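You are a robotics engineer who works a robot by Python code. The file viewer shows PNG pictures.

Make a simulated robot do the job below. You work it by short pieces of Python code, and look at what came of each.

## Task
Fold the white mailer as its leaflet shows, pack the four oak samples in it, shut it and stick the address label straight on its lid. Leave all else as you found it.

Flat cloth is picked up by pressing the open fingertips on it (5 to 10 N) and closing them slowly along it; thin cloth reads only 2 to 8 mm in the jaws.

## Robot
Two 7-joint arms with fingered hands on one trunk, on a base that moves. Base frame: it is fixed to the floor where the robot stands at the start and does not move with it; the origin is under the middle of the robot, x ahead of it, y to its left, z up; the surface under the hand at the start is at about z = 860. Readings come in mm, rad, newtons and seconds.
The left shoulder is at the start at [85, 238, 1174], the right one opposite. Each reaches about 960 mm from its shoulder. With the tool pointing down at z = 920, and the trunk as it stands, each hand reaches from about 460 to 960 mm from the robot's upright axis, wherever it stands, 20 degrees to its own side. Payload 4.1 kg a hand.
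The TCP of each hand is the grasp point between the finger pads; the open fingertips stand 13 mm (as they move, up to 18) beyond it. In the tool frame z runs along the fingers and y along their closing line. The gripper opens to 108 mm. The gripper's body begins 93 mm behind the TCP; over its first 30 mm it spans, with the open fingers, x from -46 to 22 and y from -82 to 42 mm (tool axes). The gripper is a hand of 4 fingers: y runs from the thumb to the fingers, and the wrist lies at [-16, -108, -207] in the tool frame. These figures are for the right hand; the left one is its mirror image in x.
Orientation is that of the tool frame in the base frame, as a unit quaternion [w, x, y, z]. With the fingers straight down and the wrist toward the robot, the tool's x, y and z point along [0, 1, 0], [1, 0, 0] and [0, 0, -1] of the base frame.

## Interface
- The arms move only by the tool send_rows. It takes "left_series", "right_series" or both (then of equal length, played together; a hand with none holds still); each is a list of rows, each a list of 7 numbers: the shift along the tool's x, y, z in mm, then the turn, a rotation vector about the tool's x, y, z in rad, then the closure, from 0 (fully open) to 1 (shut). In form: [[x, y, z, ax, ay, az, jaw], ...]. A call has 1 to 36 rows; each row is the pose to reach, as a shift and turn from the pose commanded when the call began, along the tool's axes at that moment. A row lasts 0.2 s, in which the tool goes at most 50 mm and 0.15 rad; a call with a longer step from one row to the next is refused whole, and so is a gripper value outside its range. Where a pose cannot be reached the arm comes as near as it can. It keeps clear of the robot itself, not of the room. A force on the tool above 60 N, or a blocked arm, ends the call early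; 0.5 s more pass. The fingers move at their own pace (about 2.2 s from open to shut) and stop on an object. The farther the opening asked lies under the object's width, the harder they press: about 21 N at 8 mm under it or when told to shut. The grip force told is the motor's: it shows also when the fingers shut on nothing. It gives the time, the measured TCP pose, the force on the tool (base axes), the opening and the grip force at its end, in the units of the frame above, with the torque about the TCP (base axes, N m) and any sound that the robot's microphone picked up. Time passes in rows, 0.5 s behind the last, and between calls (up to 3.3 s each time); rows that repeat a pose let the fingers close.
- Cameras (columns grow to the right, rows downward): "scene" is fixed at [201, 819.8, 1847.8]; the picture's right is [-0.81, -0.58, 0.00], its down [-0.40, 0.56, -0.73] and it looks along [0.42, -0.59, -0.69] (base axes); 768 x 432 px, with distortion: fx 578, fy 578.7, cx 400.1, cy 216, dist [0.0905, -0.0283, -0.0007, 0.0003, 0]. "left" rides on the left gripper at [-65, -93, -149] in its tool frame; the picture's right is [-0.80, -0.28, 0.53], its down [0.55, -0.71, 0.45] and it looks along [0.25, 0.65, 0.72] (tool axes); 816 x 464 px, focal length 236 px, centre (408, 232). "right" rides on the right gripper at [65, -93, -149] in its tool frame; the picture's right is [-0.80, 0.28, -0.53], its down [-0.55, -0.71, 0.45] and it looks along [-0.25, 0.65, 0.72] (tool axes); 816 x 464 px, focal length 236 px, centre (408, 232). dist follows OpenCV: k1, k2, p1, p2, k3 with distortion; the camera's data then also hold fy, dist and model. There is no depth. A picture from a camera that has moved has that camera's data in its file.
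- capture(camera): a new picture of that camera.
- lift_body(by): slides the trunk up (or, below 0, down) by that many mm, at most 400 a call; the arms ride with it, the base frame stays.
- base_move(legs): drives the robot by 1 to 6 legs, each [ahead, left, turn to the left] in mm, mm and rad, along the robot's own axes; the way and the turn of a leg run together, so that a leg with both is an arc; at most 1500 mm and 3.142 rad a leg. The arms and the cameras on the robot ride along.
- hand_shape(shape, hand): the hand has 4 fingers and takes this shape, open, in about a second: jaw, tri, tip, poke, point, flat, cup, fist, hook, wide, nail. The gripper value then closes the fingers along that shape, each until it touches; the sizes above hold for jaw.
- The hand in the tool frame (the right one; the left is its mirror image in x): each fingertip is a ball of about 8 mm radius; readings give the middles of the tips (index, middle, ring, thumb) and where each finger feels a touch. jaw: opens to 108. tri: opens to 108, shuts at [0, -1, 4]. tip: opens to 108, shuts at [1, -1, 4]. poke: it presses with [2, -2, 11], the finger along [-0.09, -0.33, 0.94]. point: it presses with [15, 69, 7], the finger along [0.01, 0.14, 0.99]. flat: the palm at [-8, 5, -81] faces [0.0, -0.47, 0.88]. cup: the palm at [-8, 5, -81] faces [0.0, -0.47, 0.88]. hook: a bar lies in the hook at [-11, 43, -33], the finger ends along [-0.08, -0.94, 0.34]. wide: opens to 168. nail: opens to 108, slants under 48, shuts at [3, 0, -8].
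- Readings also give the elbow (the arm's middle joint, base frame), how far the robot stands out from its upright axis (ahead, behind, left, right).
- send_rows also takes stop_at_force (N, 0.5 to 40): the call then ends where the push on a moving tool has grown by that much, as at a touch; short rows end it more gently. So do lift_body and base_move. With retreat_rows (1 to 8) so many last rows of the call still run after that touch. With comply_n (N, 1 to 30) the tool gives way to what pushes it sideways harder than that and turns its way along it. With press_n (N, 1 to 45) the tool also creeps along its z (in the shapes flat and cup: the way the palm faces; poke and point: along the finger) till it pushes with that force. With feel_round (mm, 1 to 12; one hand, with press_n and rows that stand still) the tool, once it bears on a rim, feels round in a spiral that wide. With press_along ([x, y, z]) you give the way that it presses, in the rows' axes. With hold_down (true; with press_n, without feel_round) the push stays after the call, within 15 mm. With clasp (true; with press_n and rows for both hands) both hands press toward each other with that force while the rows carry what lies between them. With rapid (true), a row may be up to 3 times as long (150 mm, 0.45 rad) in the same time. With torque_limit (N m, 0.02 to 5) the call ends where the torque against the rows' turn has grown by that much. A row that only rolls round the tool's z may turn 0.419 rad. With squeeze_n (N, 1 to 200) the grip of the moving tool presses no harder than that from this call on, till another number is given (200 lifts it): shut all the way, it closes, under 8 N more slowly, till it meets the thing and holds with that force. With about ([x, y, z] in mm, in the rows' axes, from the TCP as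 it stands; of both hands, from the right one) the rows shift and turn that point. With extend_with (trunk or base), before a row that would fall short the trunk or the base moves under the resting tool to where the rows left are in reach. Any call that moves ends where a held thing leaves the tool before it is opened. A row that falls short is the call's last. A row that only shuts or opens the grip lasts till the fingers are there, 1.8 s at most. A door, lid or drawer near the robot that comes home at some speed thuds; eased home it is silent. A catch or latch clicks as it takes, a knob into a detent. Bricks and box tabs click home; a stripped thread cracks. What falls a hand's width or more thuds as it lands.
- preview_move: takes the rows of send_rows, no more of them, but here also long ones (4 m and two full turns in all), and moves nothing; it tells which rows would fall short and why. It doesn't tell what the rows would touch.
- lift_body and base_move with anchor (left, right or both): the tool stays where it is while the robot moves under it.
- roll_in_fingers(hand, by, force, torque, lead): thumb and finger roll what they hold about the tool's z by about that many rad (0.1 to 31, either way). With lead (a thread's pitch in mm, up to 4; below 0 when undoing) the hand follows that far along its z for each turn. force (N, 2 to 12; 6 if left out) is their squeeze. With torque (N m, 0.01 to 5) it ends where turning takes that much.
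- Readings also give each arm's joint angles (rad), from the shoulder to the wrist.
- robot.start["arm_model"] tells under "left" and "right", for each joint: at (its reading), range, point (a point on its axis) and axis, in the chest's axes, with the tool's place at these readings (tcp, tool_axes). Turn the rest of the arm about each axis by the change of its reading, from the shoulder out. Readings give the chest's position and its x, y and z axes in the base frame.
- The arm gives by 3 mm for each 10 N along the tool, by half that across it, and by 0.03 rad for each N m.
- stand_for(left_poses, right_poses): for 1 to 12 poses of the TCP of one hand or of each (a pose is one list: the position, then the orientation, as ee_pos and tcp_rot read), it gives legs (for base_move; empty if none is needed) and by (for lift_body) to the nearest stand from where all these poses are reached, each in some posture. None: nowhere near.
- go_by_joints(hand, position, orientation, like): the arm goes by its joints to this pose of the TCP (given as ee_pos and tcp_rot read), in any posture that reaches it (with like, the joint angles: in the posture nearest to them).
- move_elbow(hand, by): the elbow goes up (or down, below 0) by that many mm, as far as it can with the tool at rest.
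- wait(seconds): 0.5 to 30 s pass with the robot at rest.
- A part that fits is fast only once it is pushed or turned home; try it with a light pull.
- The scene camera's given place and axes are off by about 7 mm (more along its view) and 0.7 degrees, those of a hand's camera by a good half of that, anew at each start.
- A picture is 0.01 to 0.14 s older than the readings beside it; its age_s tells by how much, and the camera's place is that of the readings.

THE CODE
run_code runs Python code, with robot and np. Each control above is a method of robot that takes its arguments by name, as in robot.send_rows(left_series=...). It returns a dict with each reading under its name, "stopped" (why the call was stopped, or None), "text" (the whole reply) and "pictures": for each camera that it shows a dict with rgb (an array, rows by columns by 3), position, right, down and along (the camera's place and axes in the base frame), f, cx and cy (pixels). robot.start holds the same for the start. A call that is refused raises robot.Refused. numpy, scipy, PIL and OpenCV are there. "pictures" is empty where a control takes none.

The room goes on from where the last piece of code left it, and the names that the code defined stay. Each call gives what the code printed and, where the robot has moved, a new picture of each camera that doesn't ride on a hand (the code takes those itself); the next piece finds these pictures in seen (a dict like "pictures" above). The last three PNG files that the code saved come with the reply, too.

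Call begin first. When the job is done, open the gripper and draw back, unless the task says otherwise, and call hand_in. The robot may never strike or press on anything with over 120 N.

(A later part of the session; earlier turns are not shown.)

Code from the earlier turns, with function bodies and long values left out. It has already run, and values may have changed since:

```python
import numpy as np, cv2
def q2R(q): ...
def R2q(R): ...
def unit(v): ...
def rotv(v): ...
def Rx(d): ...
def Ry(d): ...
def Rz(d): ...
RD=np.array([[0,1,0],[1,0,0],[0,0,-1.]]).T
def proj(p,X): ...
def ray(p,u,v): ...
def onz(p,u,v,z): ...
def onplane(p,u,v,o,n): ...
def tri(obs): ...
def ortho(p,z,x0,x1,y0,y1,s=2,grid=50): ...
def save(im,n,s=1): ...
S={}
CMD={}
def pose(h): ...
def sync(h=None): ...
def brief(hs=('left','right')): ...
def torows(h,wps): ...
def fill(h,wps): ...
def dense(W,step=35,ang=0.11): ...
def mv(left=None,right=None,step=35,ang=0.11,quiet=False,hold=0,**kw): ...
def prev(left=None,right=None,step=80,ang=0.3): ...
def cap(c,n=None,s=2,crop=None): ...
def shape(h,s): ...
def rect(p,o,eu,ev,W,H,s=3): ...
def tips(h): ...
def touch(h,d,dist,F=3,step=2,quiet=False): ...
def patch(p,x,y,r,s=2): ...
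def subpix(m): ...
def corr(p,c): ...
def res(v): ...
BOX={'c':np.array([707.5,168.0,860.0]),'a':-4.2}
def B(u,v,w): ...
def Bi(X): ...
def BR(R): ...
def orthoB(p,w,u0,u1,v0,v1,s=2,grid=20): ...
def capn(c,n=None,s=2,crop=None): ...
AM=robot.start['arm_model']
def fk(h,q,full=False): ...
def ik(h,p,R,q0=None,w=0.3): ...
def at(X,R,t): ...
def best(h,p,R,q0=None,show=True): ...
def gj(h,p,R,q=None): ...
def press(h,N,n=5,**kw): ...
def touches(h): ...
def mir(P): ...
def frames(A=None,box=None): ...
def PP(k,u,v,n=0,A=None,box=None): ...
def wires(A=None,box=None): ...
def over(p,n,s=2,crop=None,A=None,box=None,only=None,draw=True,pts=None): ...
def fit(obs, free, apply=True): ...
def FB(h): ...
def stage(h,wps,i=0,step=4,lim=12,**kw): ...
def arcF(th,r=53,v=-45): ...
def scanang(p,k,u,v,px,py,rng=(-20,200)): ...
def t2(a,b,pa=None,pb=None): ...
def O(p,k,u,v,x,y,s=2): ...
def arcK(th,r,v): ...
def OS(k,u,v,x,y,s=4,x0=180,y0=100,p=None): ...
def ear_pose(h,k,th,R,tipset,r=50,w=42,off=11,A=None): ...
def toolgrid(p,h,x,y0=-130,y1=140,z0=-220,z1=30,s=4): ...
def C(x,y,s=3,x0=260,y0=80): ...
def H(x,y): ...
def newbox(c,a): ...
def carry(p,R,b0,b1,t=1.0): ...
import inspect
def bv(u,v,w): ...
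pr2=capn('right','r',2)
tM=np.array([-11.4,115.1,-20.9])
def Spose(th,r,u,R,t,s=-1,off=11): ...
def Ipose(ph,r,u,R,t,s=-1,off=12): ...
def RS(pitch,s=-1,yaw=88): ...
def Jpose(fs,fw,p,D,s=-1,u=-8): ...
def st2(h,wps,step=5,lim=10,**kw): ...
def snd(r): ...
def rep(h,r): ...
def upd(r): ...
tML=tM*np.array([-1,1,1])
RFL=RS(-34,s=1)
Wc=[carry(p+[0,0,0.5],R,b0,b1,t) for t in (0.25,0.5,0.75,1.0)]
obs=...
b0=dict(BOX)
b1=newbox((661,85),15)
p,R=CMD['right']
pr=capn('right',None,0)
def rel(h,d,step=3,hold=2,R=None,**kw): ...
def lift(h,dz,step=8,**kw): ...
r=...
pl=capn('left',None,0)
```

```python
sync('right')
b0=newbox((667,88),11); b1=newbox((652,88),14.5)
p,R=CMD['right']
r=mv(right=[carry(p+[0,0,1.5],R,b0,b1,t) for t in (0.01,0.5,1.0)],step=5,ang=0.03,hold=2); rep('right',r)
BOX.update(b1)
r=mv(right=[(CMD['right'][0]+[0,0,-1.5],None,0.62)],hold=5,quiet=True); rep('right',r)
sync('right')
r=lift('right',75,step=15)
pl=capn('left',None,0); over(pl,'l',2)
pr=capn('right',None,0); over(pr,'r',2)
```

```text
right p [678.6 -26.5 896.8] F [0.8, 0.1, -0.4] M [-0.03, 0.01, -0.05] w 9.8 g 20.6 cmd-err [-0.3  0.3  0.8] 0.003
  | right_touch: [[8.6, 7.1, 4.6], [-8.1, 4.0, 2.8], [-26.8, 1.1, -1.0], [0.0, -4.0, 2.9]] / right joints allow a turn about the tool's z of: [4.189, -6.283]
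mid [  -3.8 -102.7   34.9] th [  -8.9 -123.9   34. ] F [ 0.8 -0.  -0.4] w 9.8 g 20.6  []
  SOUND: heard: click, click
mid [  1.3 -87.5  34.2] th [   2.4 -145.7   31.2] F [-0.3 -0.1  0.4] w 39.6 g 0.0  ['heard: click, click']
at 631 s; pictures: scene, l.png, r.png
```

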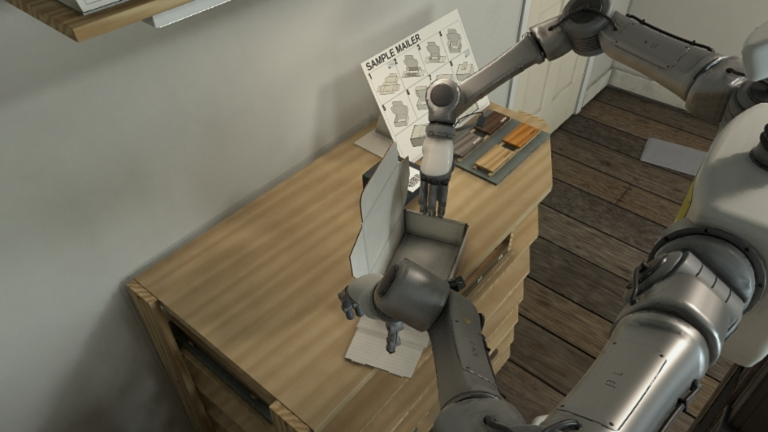

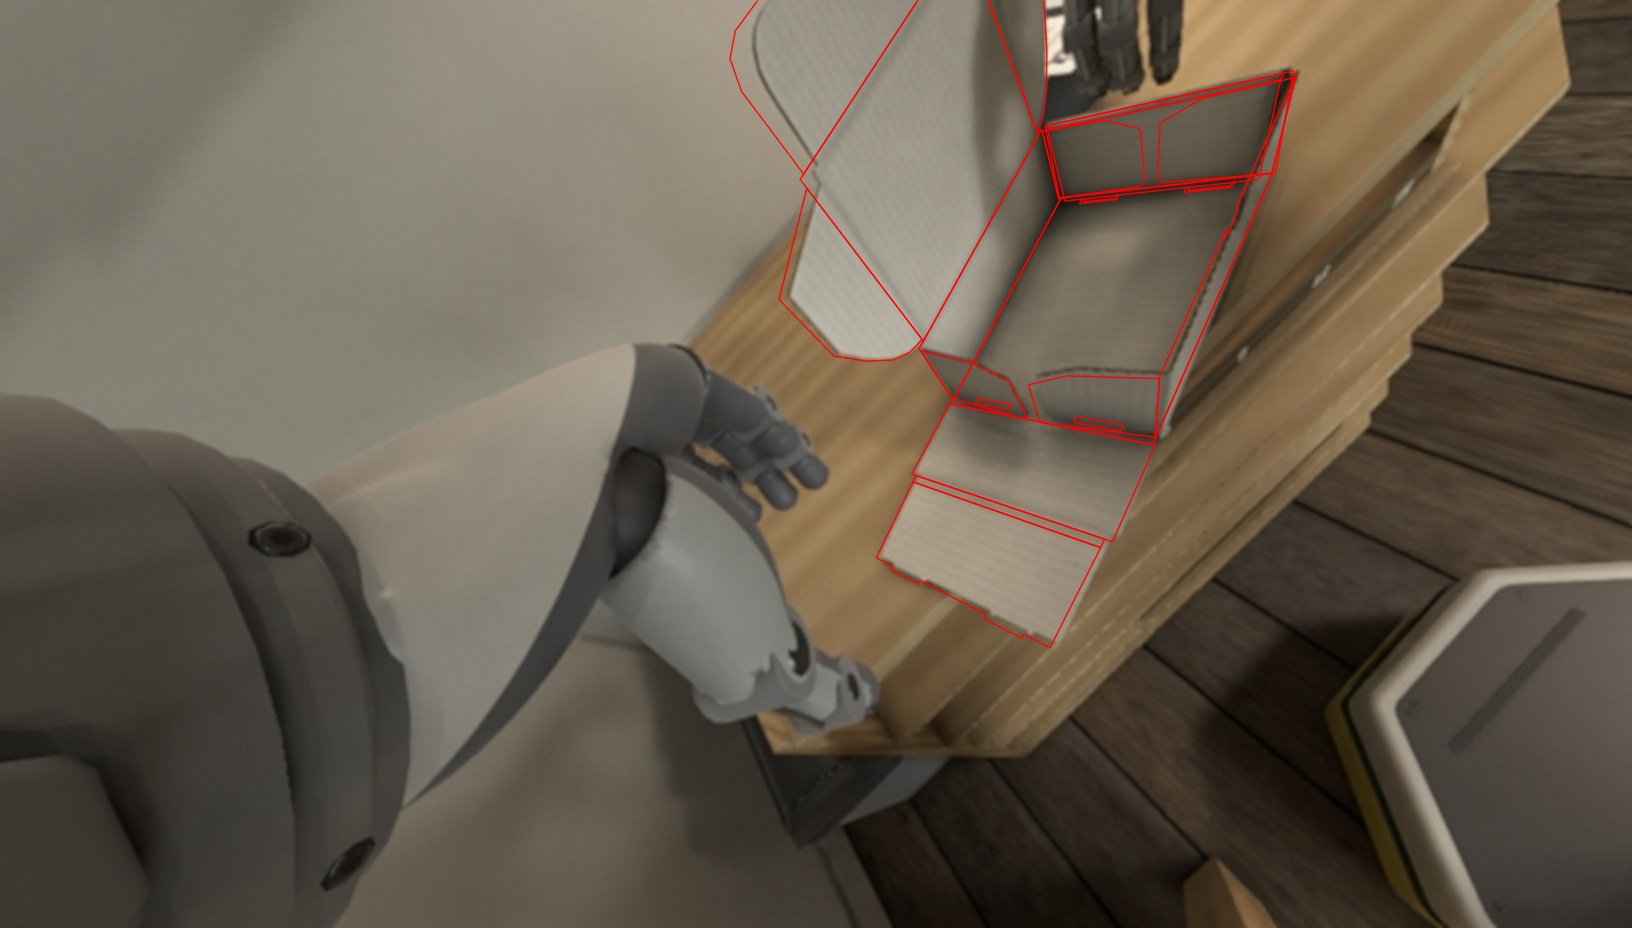

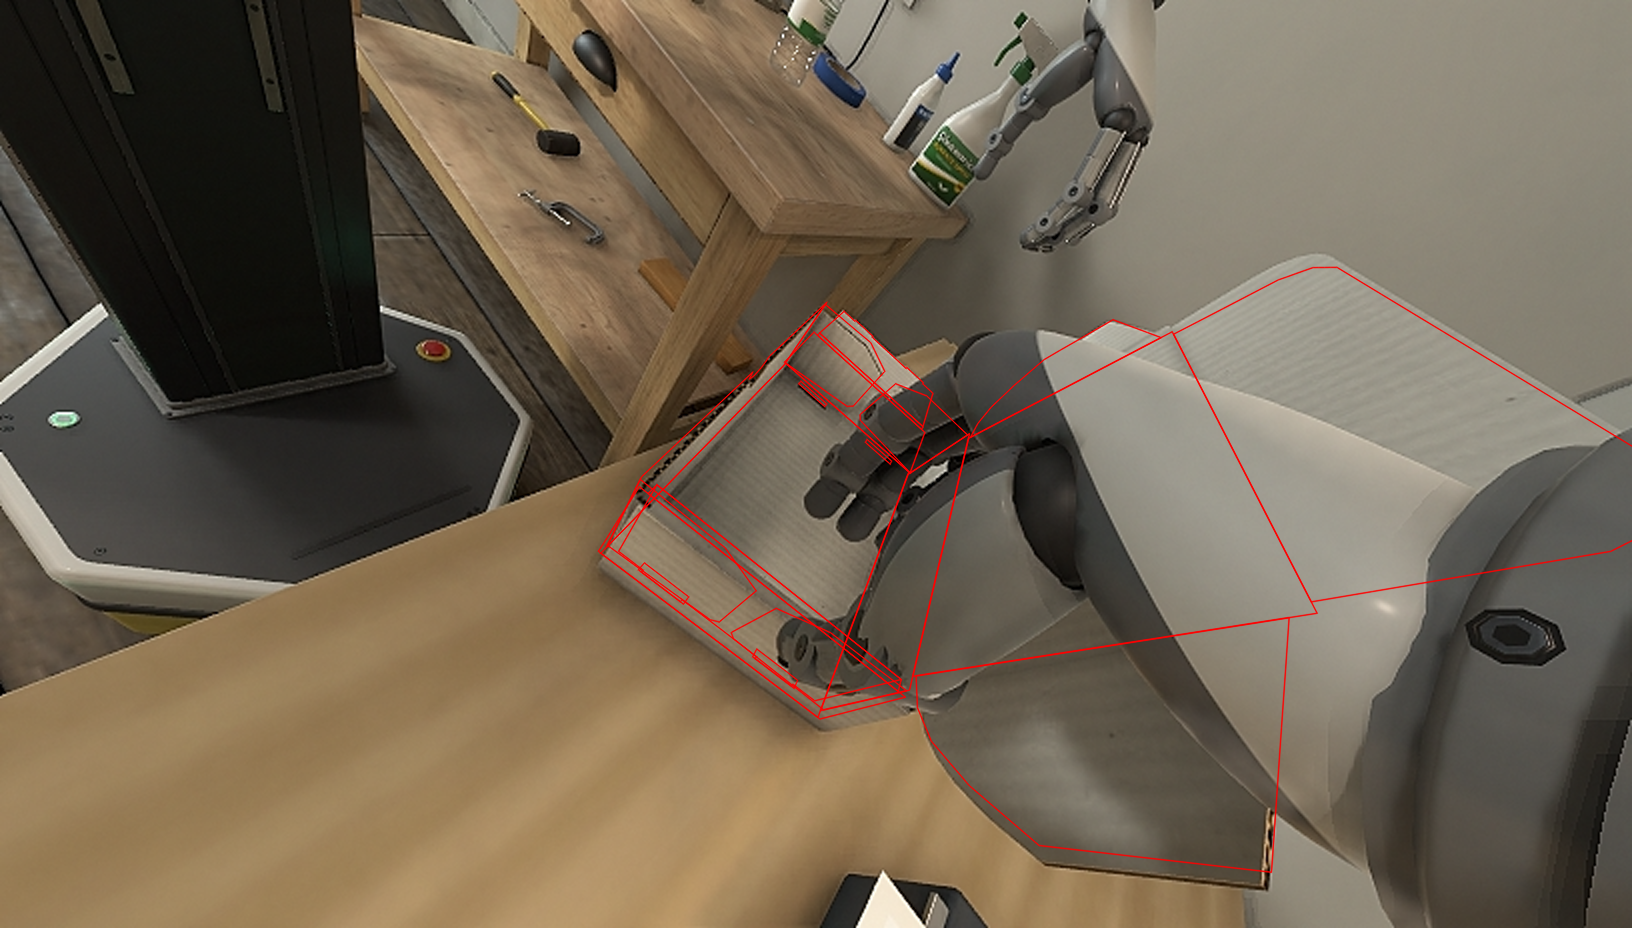

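```python
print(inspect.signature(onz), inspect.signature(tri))
def oz(p,x,y,z,s=2): return np.round(onz(p,(x+0.5)/s-0.5,(y+0.5)/s-0.5,z))
try:
  for z in (810,850,880):
    print(z,[oz(pr,*q,z) for q in [(778,203),(967,207),(930,195),(897,143),(790,75)]])
except Exception as e: print(e)
obs=[O(pl,'Il',68,262,879,556),O(pl,'Il',-68,262,1056,643),O(pl,'F',-145,112,1168,373),O(pl,'Sr',-75.5,-186.5,1296,70),O(pl,'K',145,112,921,347),O(pl,'L',289,105,819,183),O(pr,'base',-54,108.5,801,382),O(pr,'base',-24,108.5,826,404),O(pr,'F',-145,112,826,305),O(pr,'Wr',262,-167.5,1268,888),O(pr,'Wr',209,-167.5,1045,864)]
fit(obs,['x','y','a','F','L'])
```

```text
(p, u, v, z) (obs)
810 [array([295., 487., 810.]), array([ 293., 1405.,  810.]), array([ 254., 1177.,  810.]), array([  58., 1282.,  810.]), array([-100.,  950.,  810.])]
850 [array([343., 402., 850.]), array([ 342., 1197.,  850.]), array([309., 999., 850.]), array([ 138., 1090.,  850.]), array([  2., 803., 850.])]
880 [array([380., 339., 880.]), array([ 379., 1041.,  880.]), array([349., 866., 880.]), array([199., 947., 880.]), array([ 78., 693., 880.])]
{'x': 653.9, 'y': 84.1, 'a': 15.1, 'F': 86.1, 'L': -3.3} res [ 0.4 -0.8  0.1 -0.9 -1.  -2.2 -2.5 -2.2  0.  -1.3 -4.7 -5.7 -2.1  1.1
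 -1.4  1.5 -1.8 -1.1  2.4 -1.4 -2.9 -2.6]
at 631 s; pictures: none, as the robot has not moved
```

```python
prA=pr
p,R=CMD['right']
r=mv(right=[(p+bv(-60,0,40),R),(p+bv(-130,60,130),R)],step=30,quiet=True)
prB=capn('right','r',2)
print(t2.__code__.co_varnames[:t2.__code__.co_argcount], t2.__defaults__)
```

```text
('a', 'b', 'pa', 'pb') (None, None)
at 633 s; pictures: scene, r.png
```

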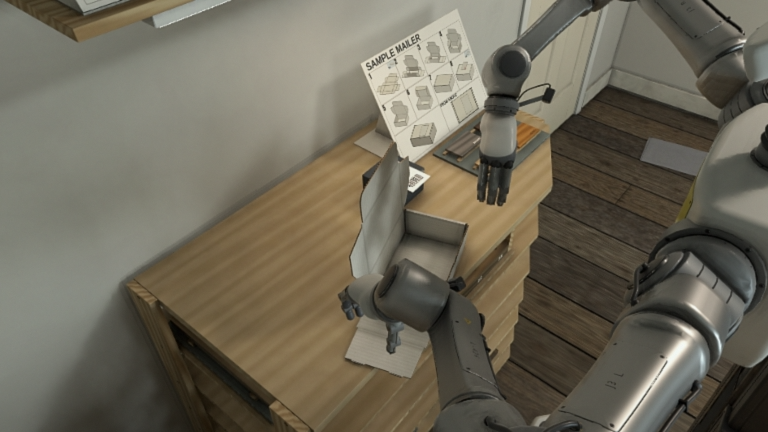

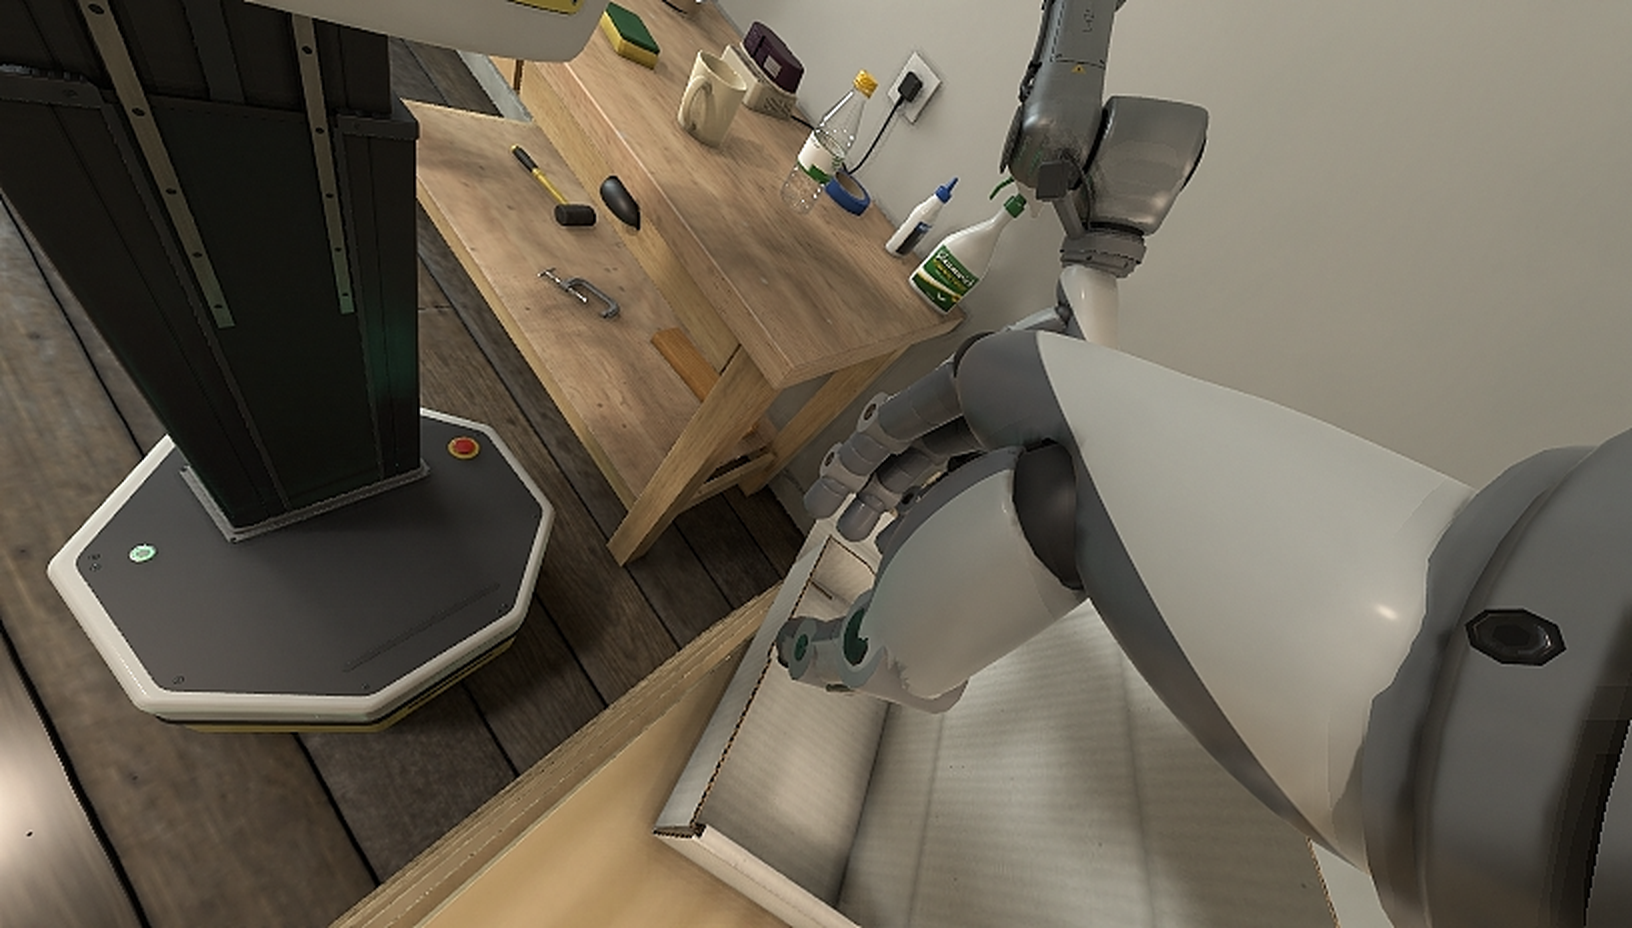

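```python
def T2(pa,a,pb,b,s=2):
    return tri([(pa,(a[0]+.5)/s-.5,(a[1]+.5)/s-.5),(pb,(b[0]+.5)/s-.5,(b[1]+.5)/s-.5)])
for n,a,b in [('corner',(778,203),(786,368)),('far',(967,208),(966,316)),('spray cap',(1022,72),(1015,205)),('glue tip',(954,54),(954,179)),('spray base',(948,206),(945,312))]:
    print(n,T2(prA,a,prB,b))
print(oz(prB,866,75,1050), oz(prB,800,205,850))
```

```text
corner (array([358.88840849, 371.57350082, 862.67228245]), [2.2, 2.2])
far (array([420.9244977 , 875.46435125, 912.40316911]), [2.2, 2.2])
spray cap (array([ 334.99534648,  882.36866275, 1100.274258  ]), [0.1, 0.1])
glue tip (array([ 209.54397862,  906.43736687, 1050.01491441]), [1.3, 1.3])
spray base (array([387.02307008, 877.65102135, 887.55116799]), [1.0, 1.0])
[ -70.  930. 1050.] [ 47. 757. 850.]
at 633 s; pictures: none, as the robot has not moved
```

```python
print('foot',oz(prB,622,566,0),oz(prB,609,547,0),oz(prB,645,553,0),oz(pr2,468,471,0),oz(pr2,424,462,0),'far foot',oz(prB,747,494,0),oz(pr2,540,314,0))
for z in (820,840,860,880,900):
    print(z,'corner',oz(prA,778,203,z),oz(prB,786,368,z),'far',oz(prA,967,208,z),oz(prB,966,316,z))
print('leg top',T2(prA,(783,238),prB,(779,392)))
print(prA['position'],prB['position'])
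```

```text
foot [334. 412.   0.] [273. 416.   0.] [339. 483.  -0.] [341. 410.   0.] [272. 413.   0.] far foot [361. 887.   0.] [385. 880.   0.]
820 corner [307. 466. 820.] [340. 424. 820.] far [ 310. 1345.  820.] [ 396. 1165.  820.]
840 corner [331. 423. 840.] [349. 398. 840.] far [ 334. 1241.  840.] [ 401. 1104.  840.]
860 corner [356. 381. 860.] [357. 372. 860.] far [ 358. 1138.  860.] [ 407. 1042.  860.]
880 corner [380. 339. 880.] [365. 346. 880.] far [ 382. 1034.  880.] [413. 981. 880.]
900 corner [404. 296. 900.] [374. 320. 900.] far [406. 931. 900.] [418. 919. 900.]
leg top (array([377.09133675, 377.85596638, 828.97155397]), [9.8, 9.8])
[ 657.90070734 -144.6401162  1107.90494694] [ 514.42434671 -119.96290935 1237.48960771]
at 633 s; pictures: none, as the robot has not moved
```

```python
Wh=[(B(-40,-35,190),BR(RD),0.3),(B(-6,-35,120),BR(RD),0.3),(B(-3,-35,22),BR(RD),0.3)]
r=prev(right=Wh)
r=mv(right=Wh,step=25)
r=press('right',18,7,hold_down=True)
print(np.round(Bi(tips('right')),1),touches('right'))
pr=capn('right',None,0); over(pr,'r',2)
shape('left','flat')
```

```text
every row is in reach
right fingertips at the last pose, as now bent (base frame): [[686.0, 64.0, 879.0], [690.0, 46.0, 879.0], [695.0, 29.0, 882.0], [633.0, 39.0, 880.0]]
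right p [662.2  49.5 883.3] F [-0.5, 1.0, 0.5] M [-0.01, 0.04, -0.03] w 76.3 g 0.2 cmd-err [-2.   0.  -1.3] 0.008
  | right joints allow a turn about the tool's z of: [1.571, -6.283]
right p [663.4  50.1 875.4] F [0.5, -1.1, 18.5] M [-0.13, -0.26, 0.04] w 75.3 g 0.1 cmd-err [0. 0. 0.] 0.0
  | right_touch: [-, [-13.0, 44.2, 11.9], -, [-2.4, -52.1, 12.5]] / right joints allow a turn about the tool's z of: [1.571, -6.283]
[[ 45.5 -26.3  12.4]
 [ 44.3 -45.1  12. ]
 [ 46.5 -63.6  13.8]
 [-45.4 -40.5  11.9]] [None, [44.6, -48.1, 3.8], None, [-51.7, -37.9, 2.5]]
left flat [[-12.3, 99.1, -21.4], [10.7, 110.7, -18.1], [34.9, 102.2, -23.4], [-12.8, 51.8, -28.3]] None
at 641 s; pictures: scene, r.png
```

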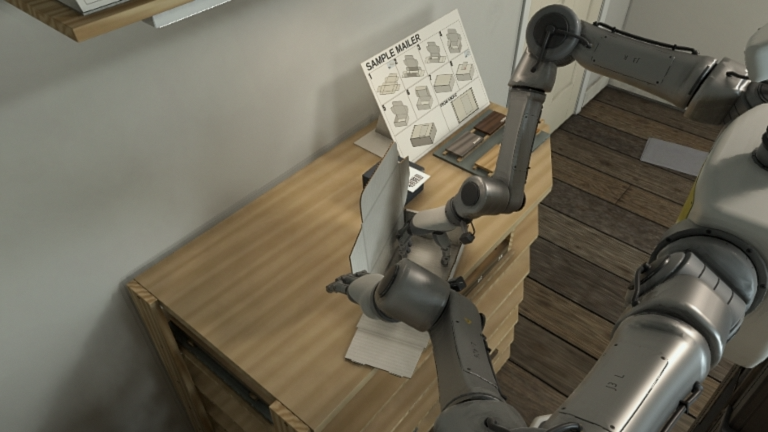

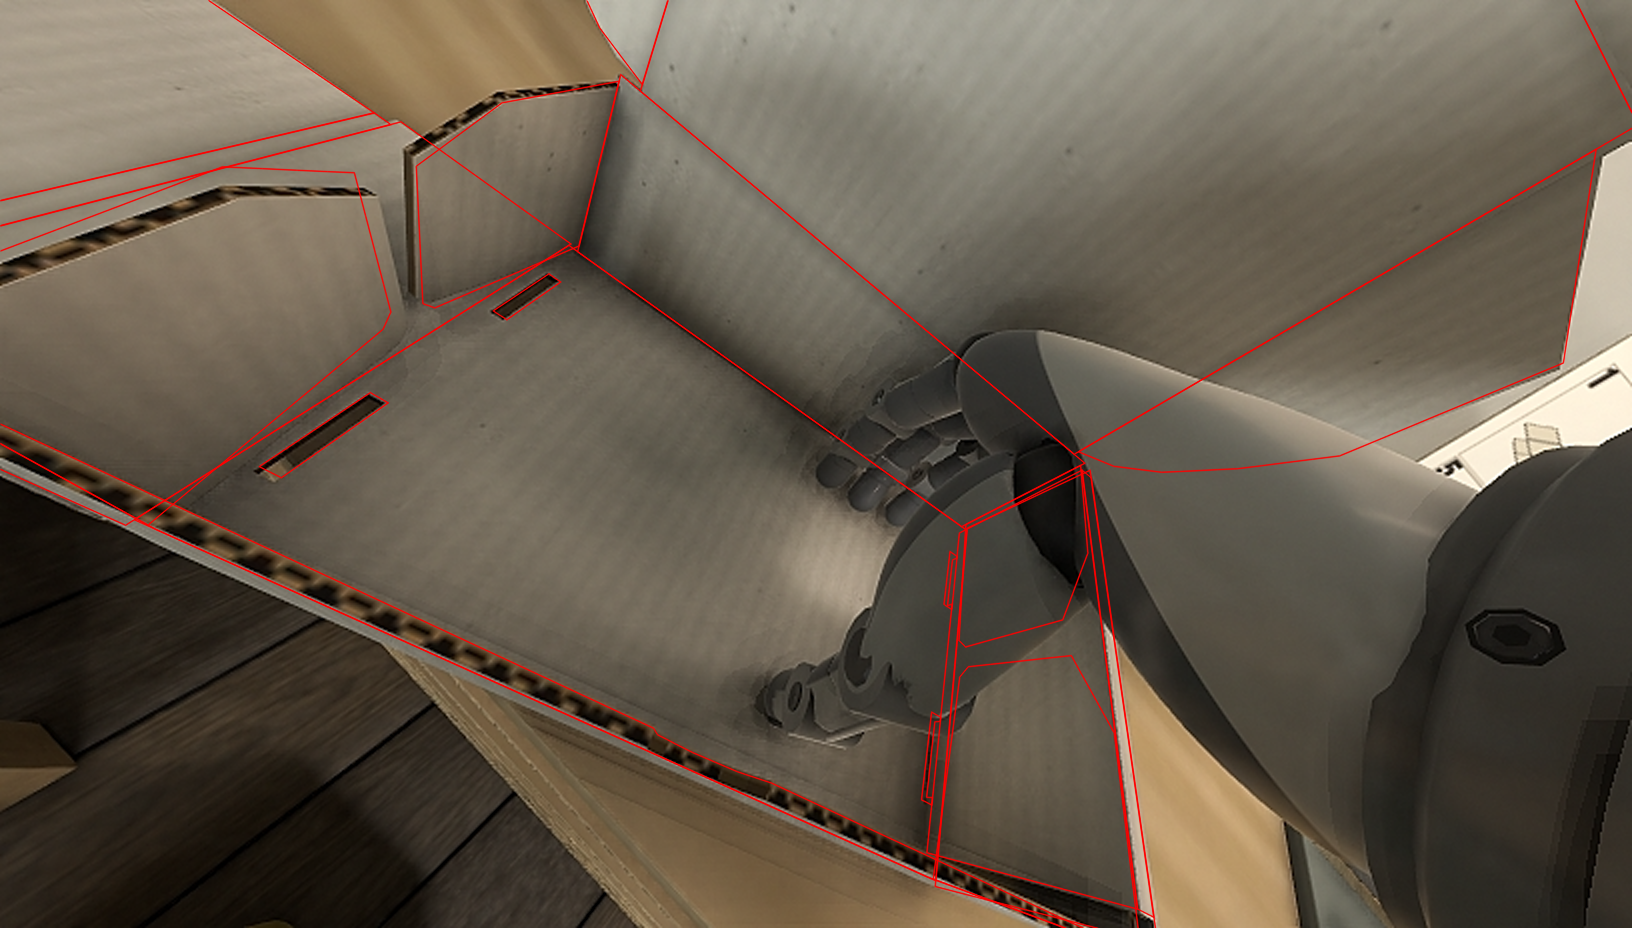

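```python
tML=np.array([11,113,-19.5])
def clr():
    p,R=pose('left'); w=p+R@np.array([16,-108,-207]); e=np.array(S['left_elbow']); cam=p+R@np.array([-65,-93,-149])
    def d(X):
        dx=max(0,X[0]-(359+0.073*(X[1]-372))); dy=max(0,372-X[1]); dz=max(0,X[2]-865); return np.sqrt(dx*dx+dy*dy+dz*dz)
    print('elbow',np.round(e),'wrist',np.round(w),'cam',np.round(cam),'forearm clr',round(min(d(w+(e-w)*t) for t in np.linspace(0,1,21))),'cam clr',round(d(cam)),'q',S['left_joint angles'])
RFL=Rz(-86)@Ry(-28)@RD
la=at(B(-40,270,170),Rz(-60)@Ry(-10)@RD,tML); lb=at(B(-55,295,100),RFL,tML); lc=at(B(-66,295,40),RFL,tML); ld=at(B(-68,295,-18),RFL,tML); le=at(B(-62,234,-18),RFL,tML)
r=prev(left=[la,lb,lc,ld,le])
if 'every row' in r['text']:
    r=mv(left=[la,lb],step=25,quiet=True); clr()
    r=mv(left=[lc],step=20,quiet=True); clr()
```

```text
every row is in reach
left fingertips at the last pose, as now bent (base frame): [[509.0, 306.0, 837.0], [532.0, 295.0, 840.0], [556.0, 308.0, 840.0], [503.0, 351.0, 821.0]]
elbow [ 225.  617. 1213.] wrist [ 510.  639. 1022.] cam [432. 593. 978.] forearm clr 203 cam clr 126 q [0.222, 1.471, -0.623, 1.557, 2.702, -1.248, -1.88]
elbow [ 217.  604. 1154.] wrist [499. 633. 960.] cam [421. 587. 916.] forearm clr 147 cam clr 69 q [0.12, 1.312, -0.513, 1.492, 2.541, -1.269, -1.885]
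at 646 s; pictures: scene
```

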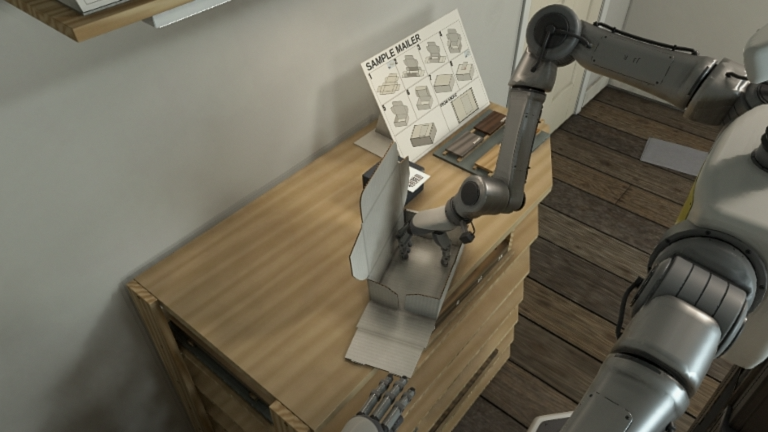

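```python
ld=at(B(-62,285,-18),RFL,tML)
r=mv(left=[ld],step=10,stop_at_force=4,quiet=True); clr(); print(r['stopped'])
if not r['stopped']:
    r=mv(left=[le],step=8,stop_at_force=4,quiet=True); clr(); print(r['stopped'],touches('left'),np.round(Bi(tips('left'))))
pl=capn('left',None,0); over(pl,'l',2,only=['Sl','Il','Tl','F'])
```

```text
elbow [ 232.  586. 1111.] wrist [504. 627. 904.] cam [426. 581. 860.] forearm clr 108 cam clr 52 q [0.168, 1.189, -0.564, 1.353, 2.471, -1.288, -1.937]
None
elbow [ 238.  580. 1103.] wrist [518. 577. 903.] cam [440. 531. 859.] forearm clr 115 cam clr 69 q [0.18, 1.162, -0.583, 1.478, 2.421, -1.176, -1.848]
None None [[-83. 250. -16.]
 [-63. 233. -16.]
 [-38. 238. -16.]
 [-76. 295. -37.]]
at 652 s; pictures: scene, l.png
```

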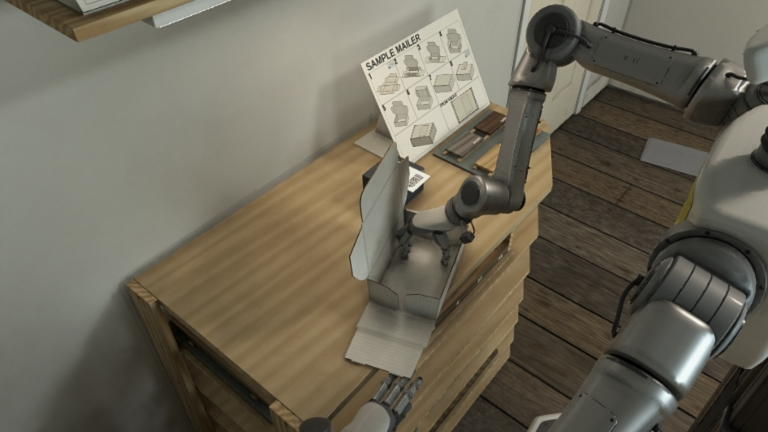

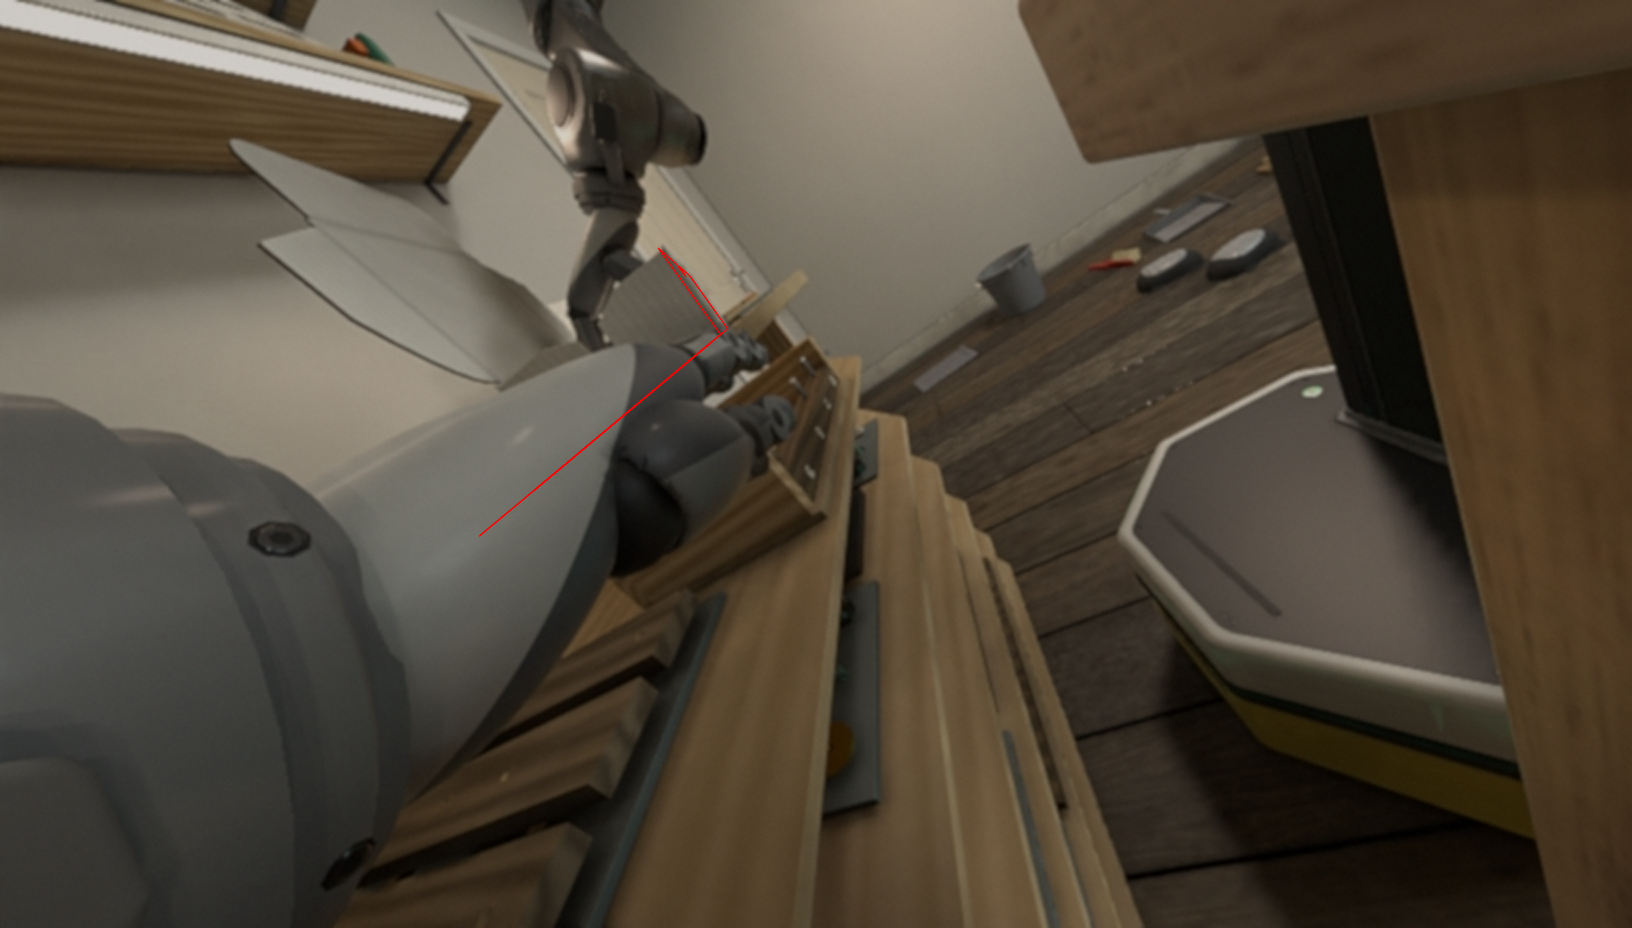

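```python
WSl=[Spose(th,r_,u,BR(Rz(yw)@Ry(pt)@RD),tML,s=1) for th,r_,u,yw,pt in [(0,118,-62,-101,-28),(10,118,-60,-101,-30),(20,118,-54,-100,-33),(35,118,-42,-97,-36),(50,118,-27,-94,-38),(65,115,-12,-90,-38),(80,112,-5,-88,-38)]]
for w in WSl:
    ok=stage('left',[w],1,step=7,lim=8); clr()
    if not ok: break
pr=capn('right',None,0); over(pr,'r',2,A={'Sl':80})
```

```text
tip [-62.4 231.8  -6.2] F [-0.3  0.2 -0.5] M [0.01, -0.01, 0.0] None 
elbow [ 240.  588. 1114.] wrist [516. 575. 916.] cam [438. 529. 871.] forearm clr 124 cam clr 68 q [0.185, 1.196, -0.597, 1.513, 2.442, -1.147, -1.833]
tip [-60.3 234.2  13.1] F [-0.1  0.1 -1. ] M [0.04, 0.01, -0.04] [None, [-56.0, 248.9, 27.0], None, None] 
elbow [ 235.  586. 1117.] wrist [521. 579. 923.] cam [443. 532. 880.] forearm clr 130 cam clr 74 q [0.183, 1.199, -0.567, 1.508, 2.475, -1.187, -1.84]
tip [-51.4 230.1  35.1] F [-0.2  1.  -2. ] M [0.03, -0.01, 0.0] [None, [-46.8, 230.0, 42.5], None, None] 
elbow [ 233.  587. 1116.] wrist [525. 580. 930.] cam [448. 530. 889.] forearm clr 136 cam clr 81 q [0.175, 1.197, -0.534, 1.508, 2.524, -1.206, -1.831]
tip [-42.2 218.4  66.1] F [ 1.2 -0.  -0.9] M [-0.03, -0.01, -0.02] [None, [-38.0, 210.5, 70.7], None, None] 
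elbow [ 224.  590. 1116.] wrist [522. 572. 943.] cam [448. 515. 905.] forearm clr 142 cam clr 88 q [0.134, 1.196, -0.456, 1.562, 2.555, -1.169, -1.787]
tip [-26.9 201.3  88.6] F [-0.2  2.1 -0.4] M [-0.05, -0.06, -0.01] [None, [-23.9, 193.1, 92.8], None, None] 
elbow [ 218.  585. 1107.] wrist [525. 557. 957.] cam [455. 495. 920.] forearm clr 150 cam clr 103 q [0.101, 1.171, -0.368, 1.627, 2.538, -1.112, -1.703]
tip [-11.2 173.3 104.3] F [-0.4  0.6 -0.2] M [0.02, -0.01, 0.0] [None, [-8.4, 165.2, 109.6], None, None] 
elbow [ 219.  587. 1109.] wrist [528. 530. 973.] cam [462. 464. 936.] forearm clr 162 cam clr 120 q [0.103, 1.183, -0.368, 1.723, 2.522, -0.972, -1.621]
tip [ -4.2 146.9 111.5] F [-0.1  0.9  0.2] M [-0.07, 0.0, 0.02] [None, [-7.7, 139.0, 116.9], None, None] 
elbow [ 226.  586. 1108.] wrist [533. 505. 979.] cam [469. 436. 943.] forearm clr 168 cam clr 132 q [0.127, 1.173, -0.391, 1.791, 2.489, -0.871, -1.553]
at 662 s; pictures: scene, r.png
```

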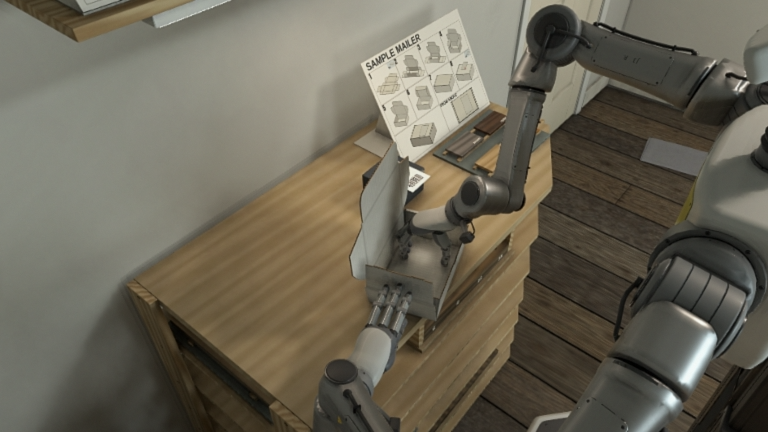

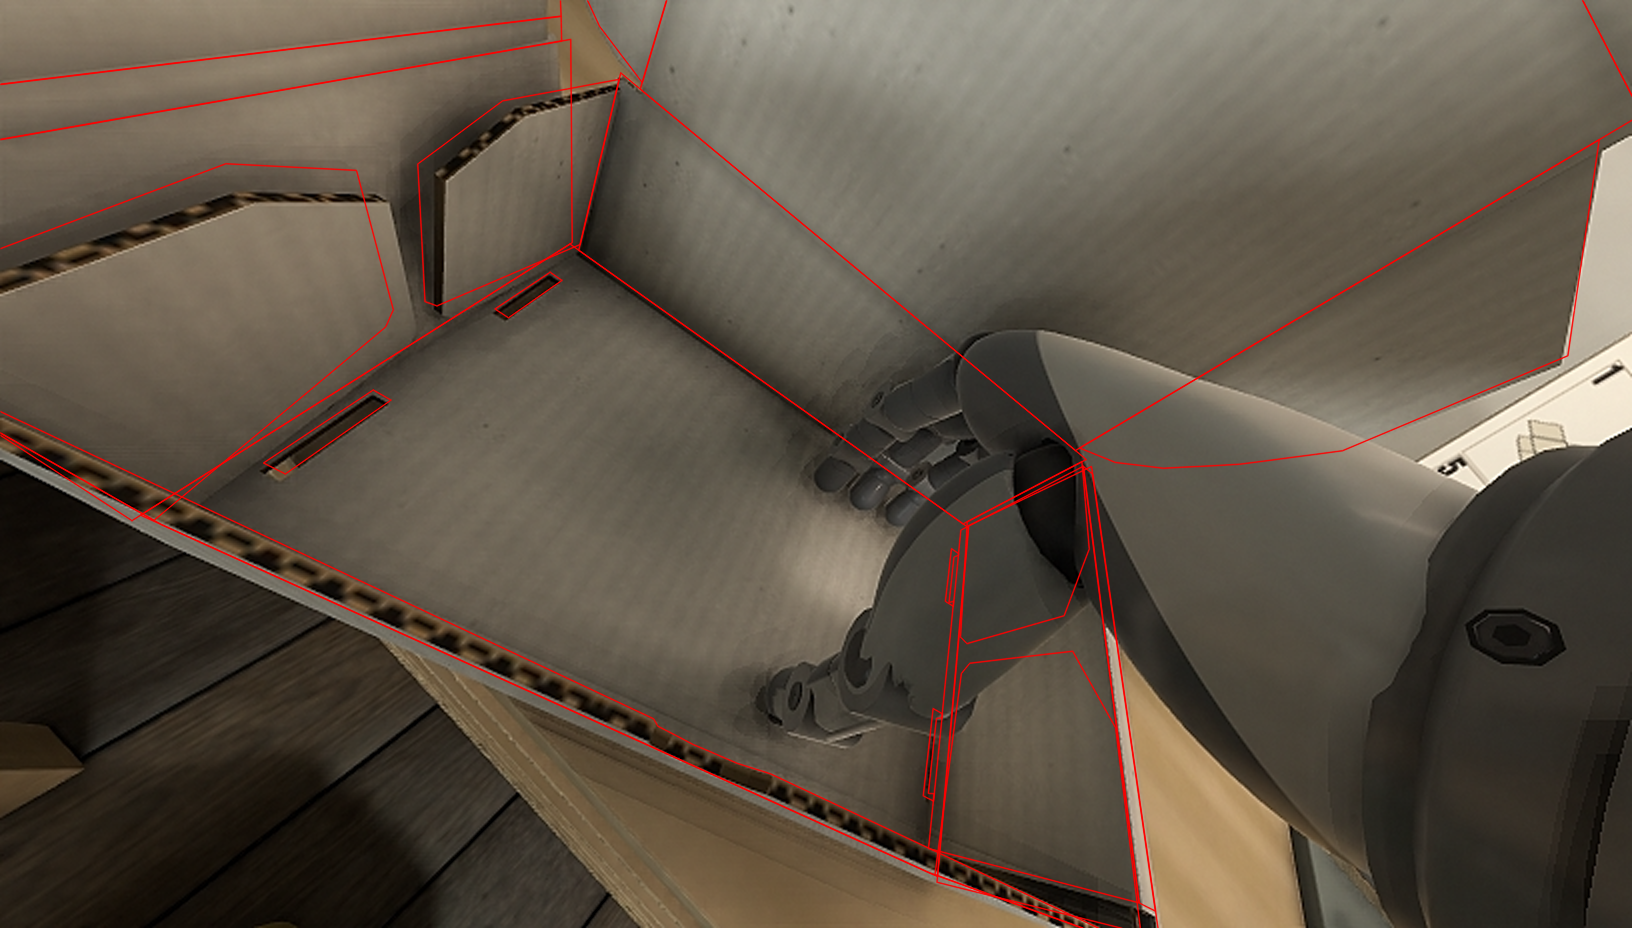

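```python
WIl=[Ipose(ph,r_,0,RS(pt,s=1),tML,s=1) for ph,r_,pt in [(0,46,-38),(15,50,-35),(30,52,-30),(45,53,-25),(60,54,-18),(75,54,-12),(90,54,-5),(105,54,3)]]
r=prev(left=WIl)
ok=stage('left',WIl,1,step=7,lim=8)
pr=capn('right',None,0); over(pr,'r0',2,A={'Sl':90,'Tl':52,'Il':53},only=['Sl','Tl','Il','F','K'])
back=[(p+[0,0,3],R) for p,R in WIl[::-1][1:6]]
r=mv(left=back+[at(B(0,130,132),RS(-32,s=1),tML),at(B(0,190,135),RS(-35,s=1),tML),at(B(0,225,150),RS(-35,s=1),tML)],step=10); clr()
shape('left','jaw')
pl=capn('left',None,0); over(pl,'l',2,A={'Sl':66,'Tl':25,'Il':25},only=['Sl','Il','Tl','F'])
```

```text
every row is in reach
left fingertips at the last pose, as now bent (base frame): [[613.0, 141.0, 940.0], [638.0, 139.0, 933.0], [659.0, 153.0, 939.0], [597.0, 188.0, 946.0]]
tip [  1.2 124.9 125.4] F [-0.   1.4 -0.9] M [-0.05, -0.04, 0.02] [None, [-1.1, 118.1, 128.4], None, None] 
tip [  0.3 111.2 128. ] F [1.  0.3 0.2] M [-0.07, -0.02, 0.0] [None, [-1.4, 104.7, 129.4], None, None] 
tip [ -0.6  99.6 128.9] F [ 0.3  2.6 -0.1] M [-0.13, 0.0, 0.04] [None, [-0.1, 93.6, 126.0], None, None] 
tip [ -1.5  82.5 123.2] F [-0.1  1.4  0.9] M [-0.2, -0.01, 0.03] [None, [-1.2, 79.4, 120.6], None, None] 
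tip [-1.00e-01  7.28e+01  1.18e+02] F [-0.1  1.7  1.8] M [-0.23, -0.05, 0.04] [None, [-0.0, 68.7, 112.5], None, None] 
tip [ -0.9  63.7 104. ] F [0.1 0.8 1.5] M [-0.16, -0.06, 0.03] [None, [-0.4, 61.0, 98.5], None, None] 
tip [ 0.  59.1 91.2] F [ 0.7 -0.1  1.7] M [-0.22, -0.07, 0.03] [None, [-0.1, 58.0, 84.5], None, None] 
tip [-0.8 55.9 76.3] F [-0.2 -1.1  1.9] M [-0.19, -0.1, 0.02] [None, [0.2, 57.3, 70.1], None, None] 
left p [560.1 375.9 929.6] F [-0.7, -0.5, 0.5] M [0.0, -0.01, -0.01] w 103.6 g 0.1 cmd-err [ 0.7 -0.1 -0.4] 0.007
  | right_touch: [[13.2, 46.2, 13.3], [-13.8, 44.9, 12.1], -, [-0.3, -51.3, 11.8]] / left joints allow a turn about the tool's z of: [2.269, -1.222]
elbow [ 189.  604. 1142.] wrist [ 516.  579. 1037.] cam [451. 512. 998.] forearm clr 206 cam clr 156 q [-0.003, 1.274, -0.161, 1.761, 2.513, -1.038, -1.506]
left jaw [[-8.4, 60.5, 3.8], [10.1, 67.3, 3.4], [27.7, 67.3, -1.2], [6.4, -54.8, 4.1]] None
at 677 s; pictures: scene, r0.png, l.png
```

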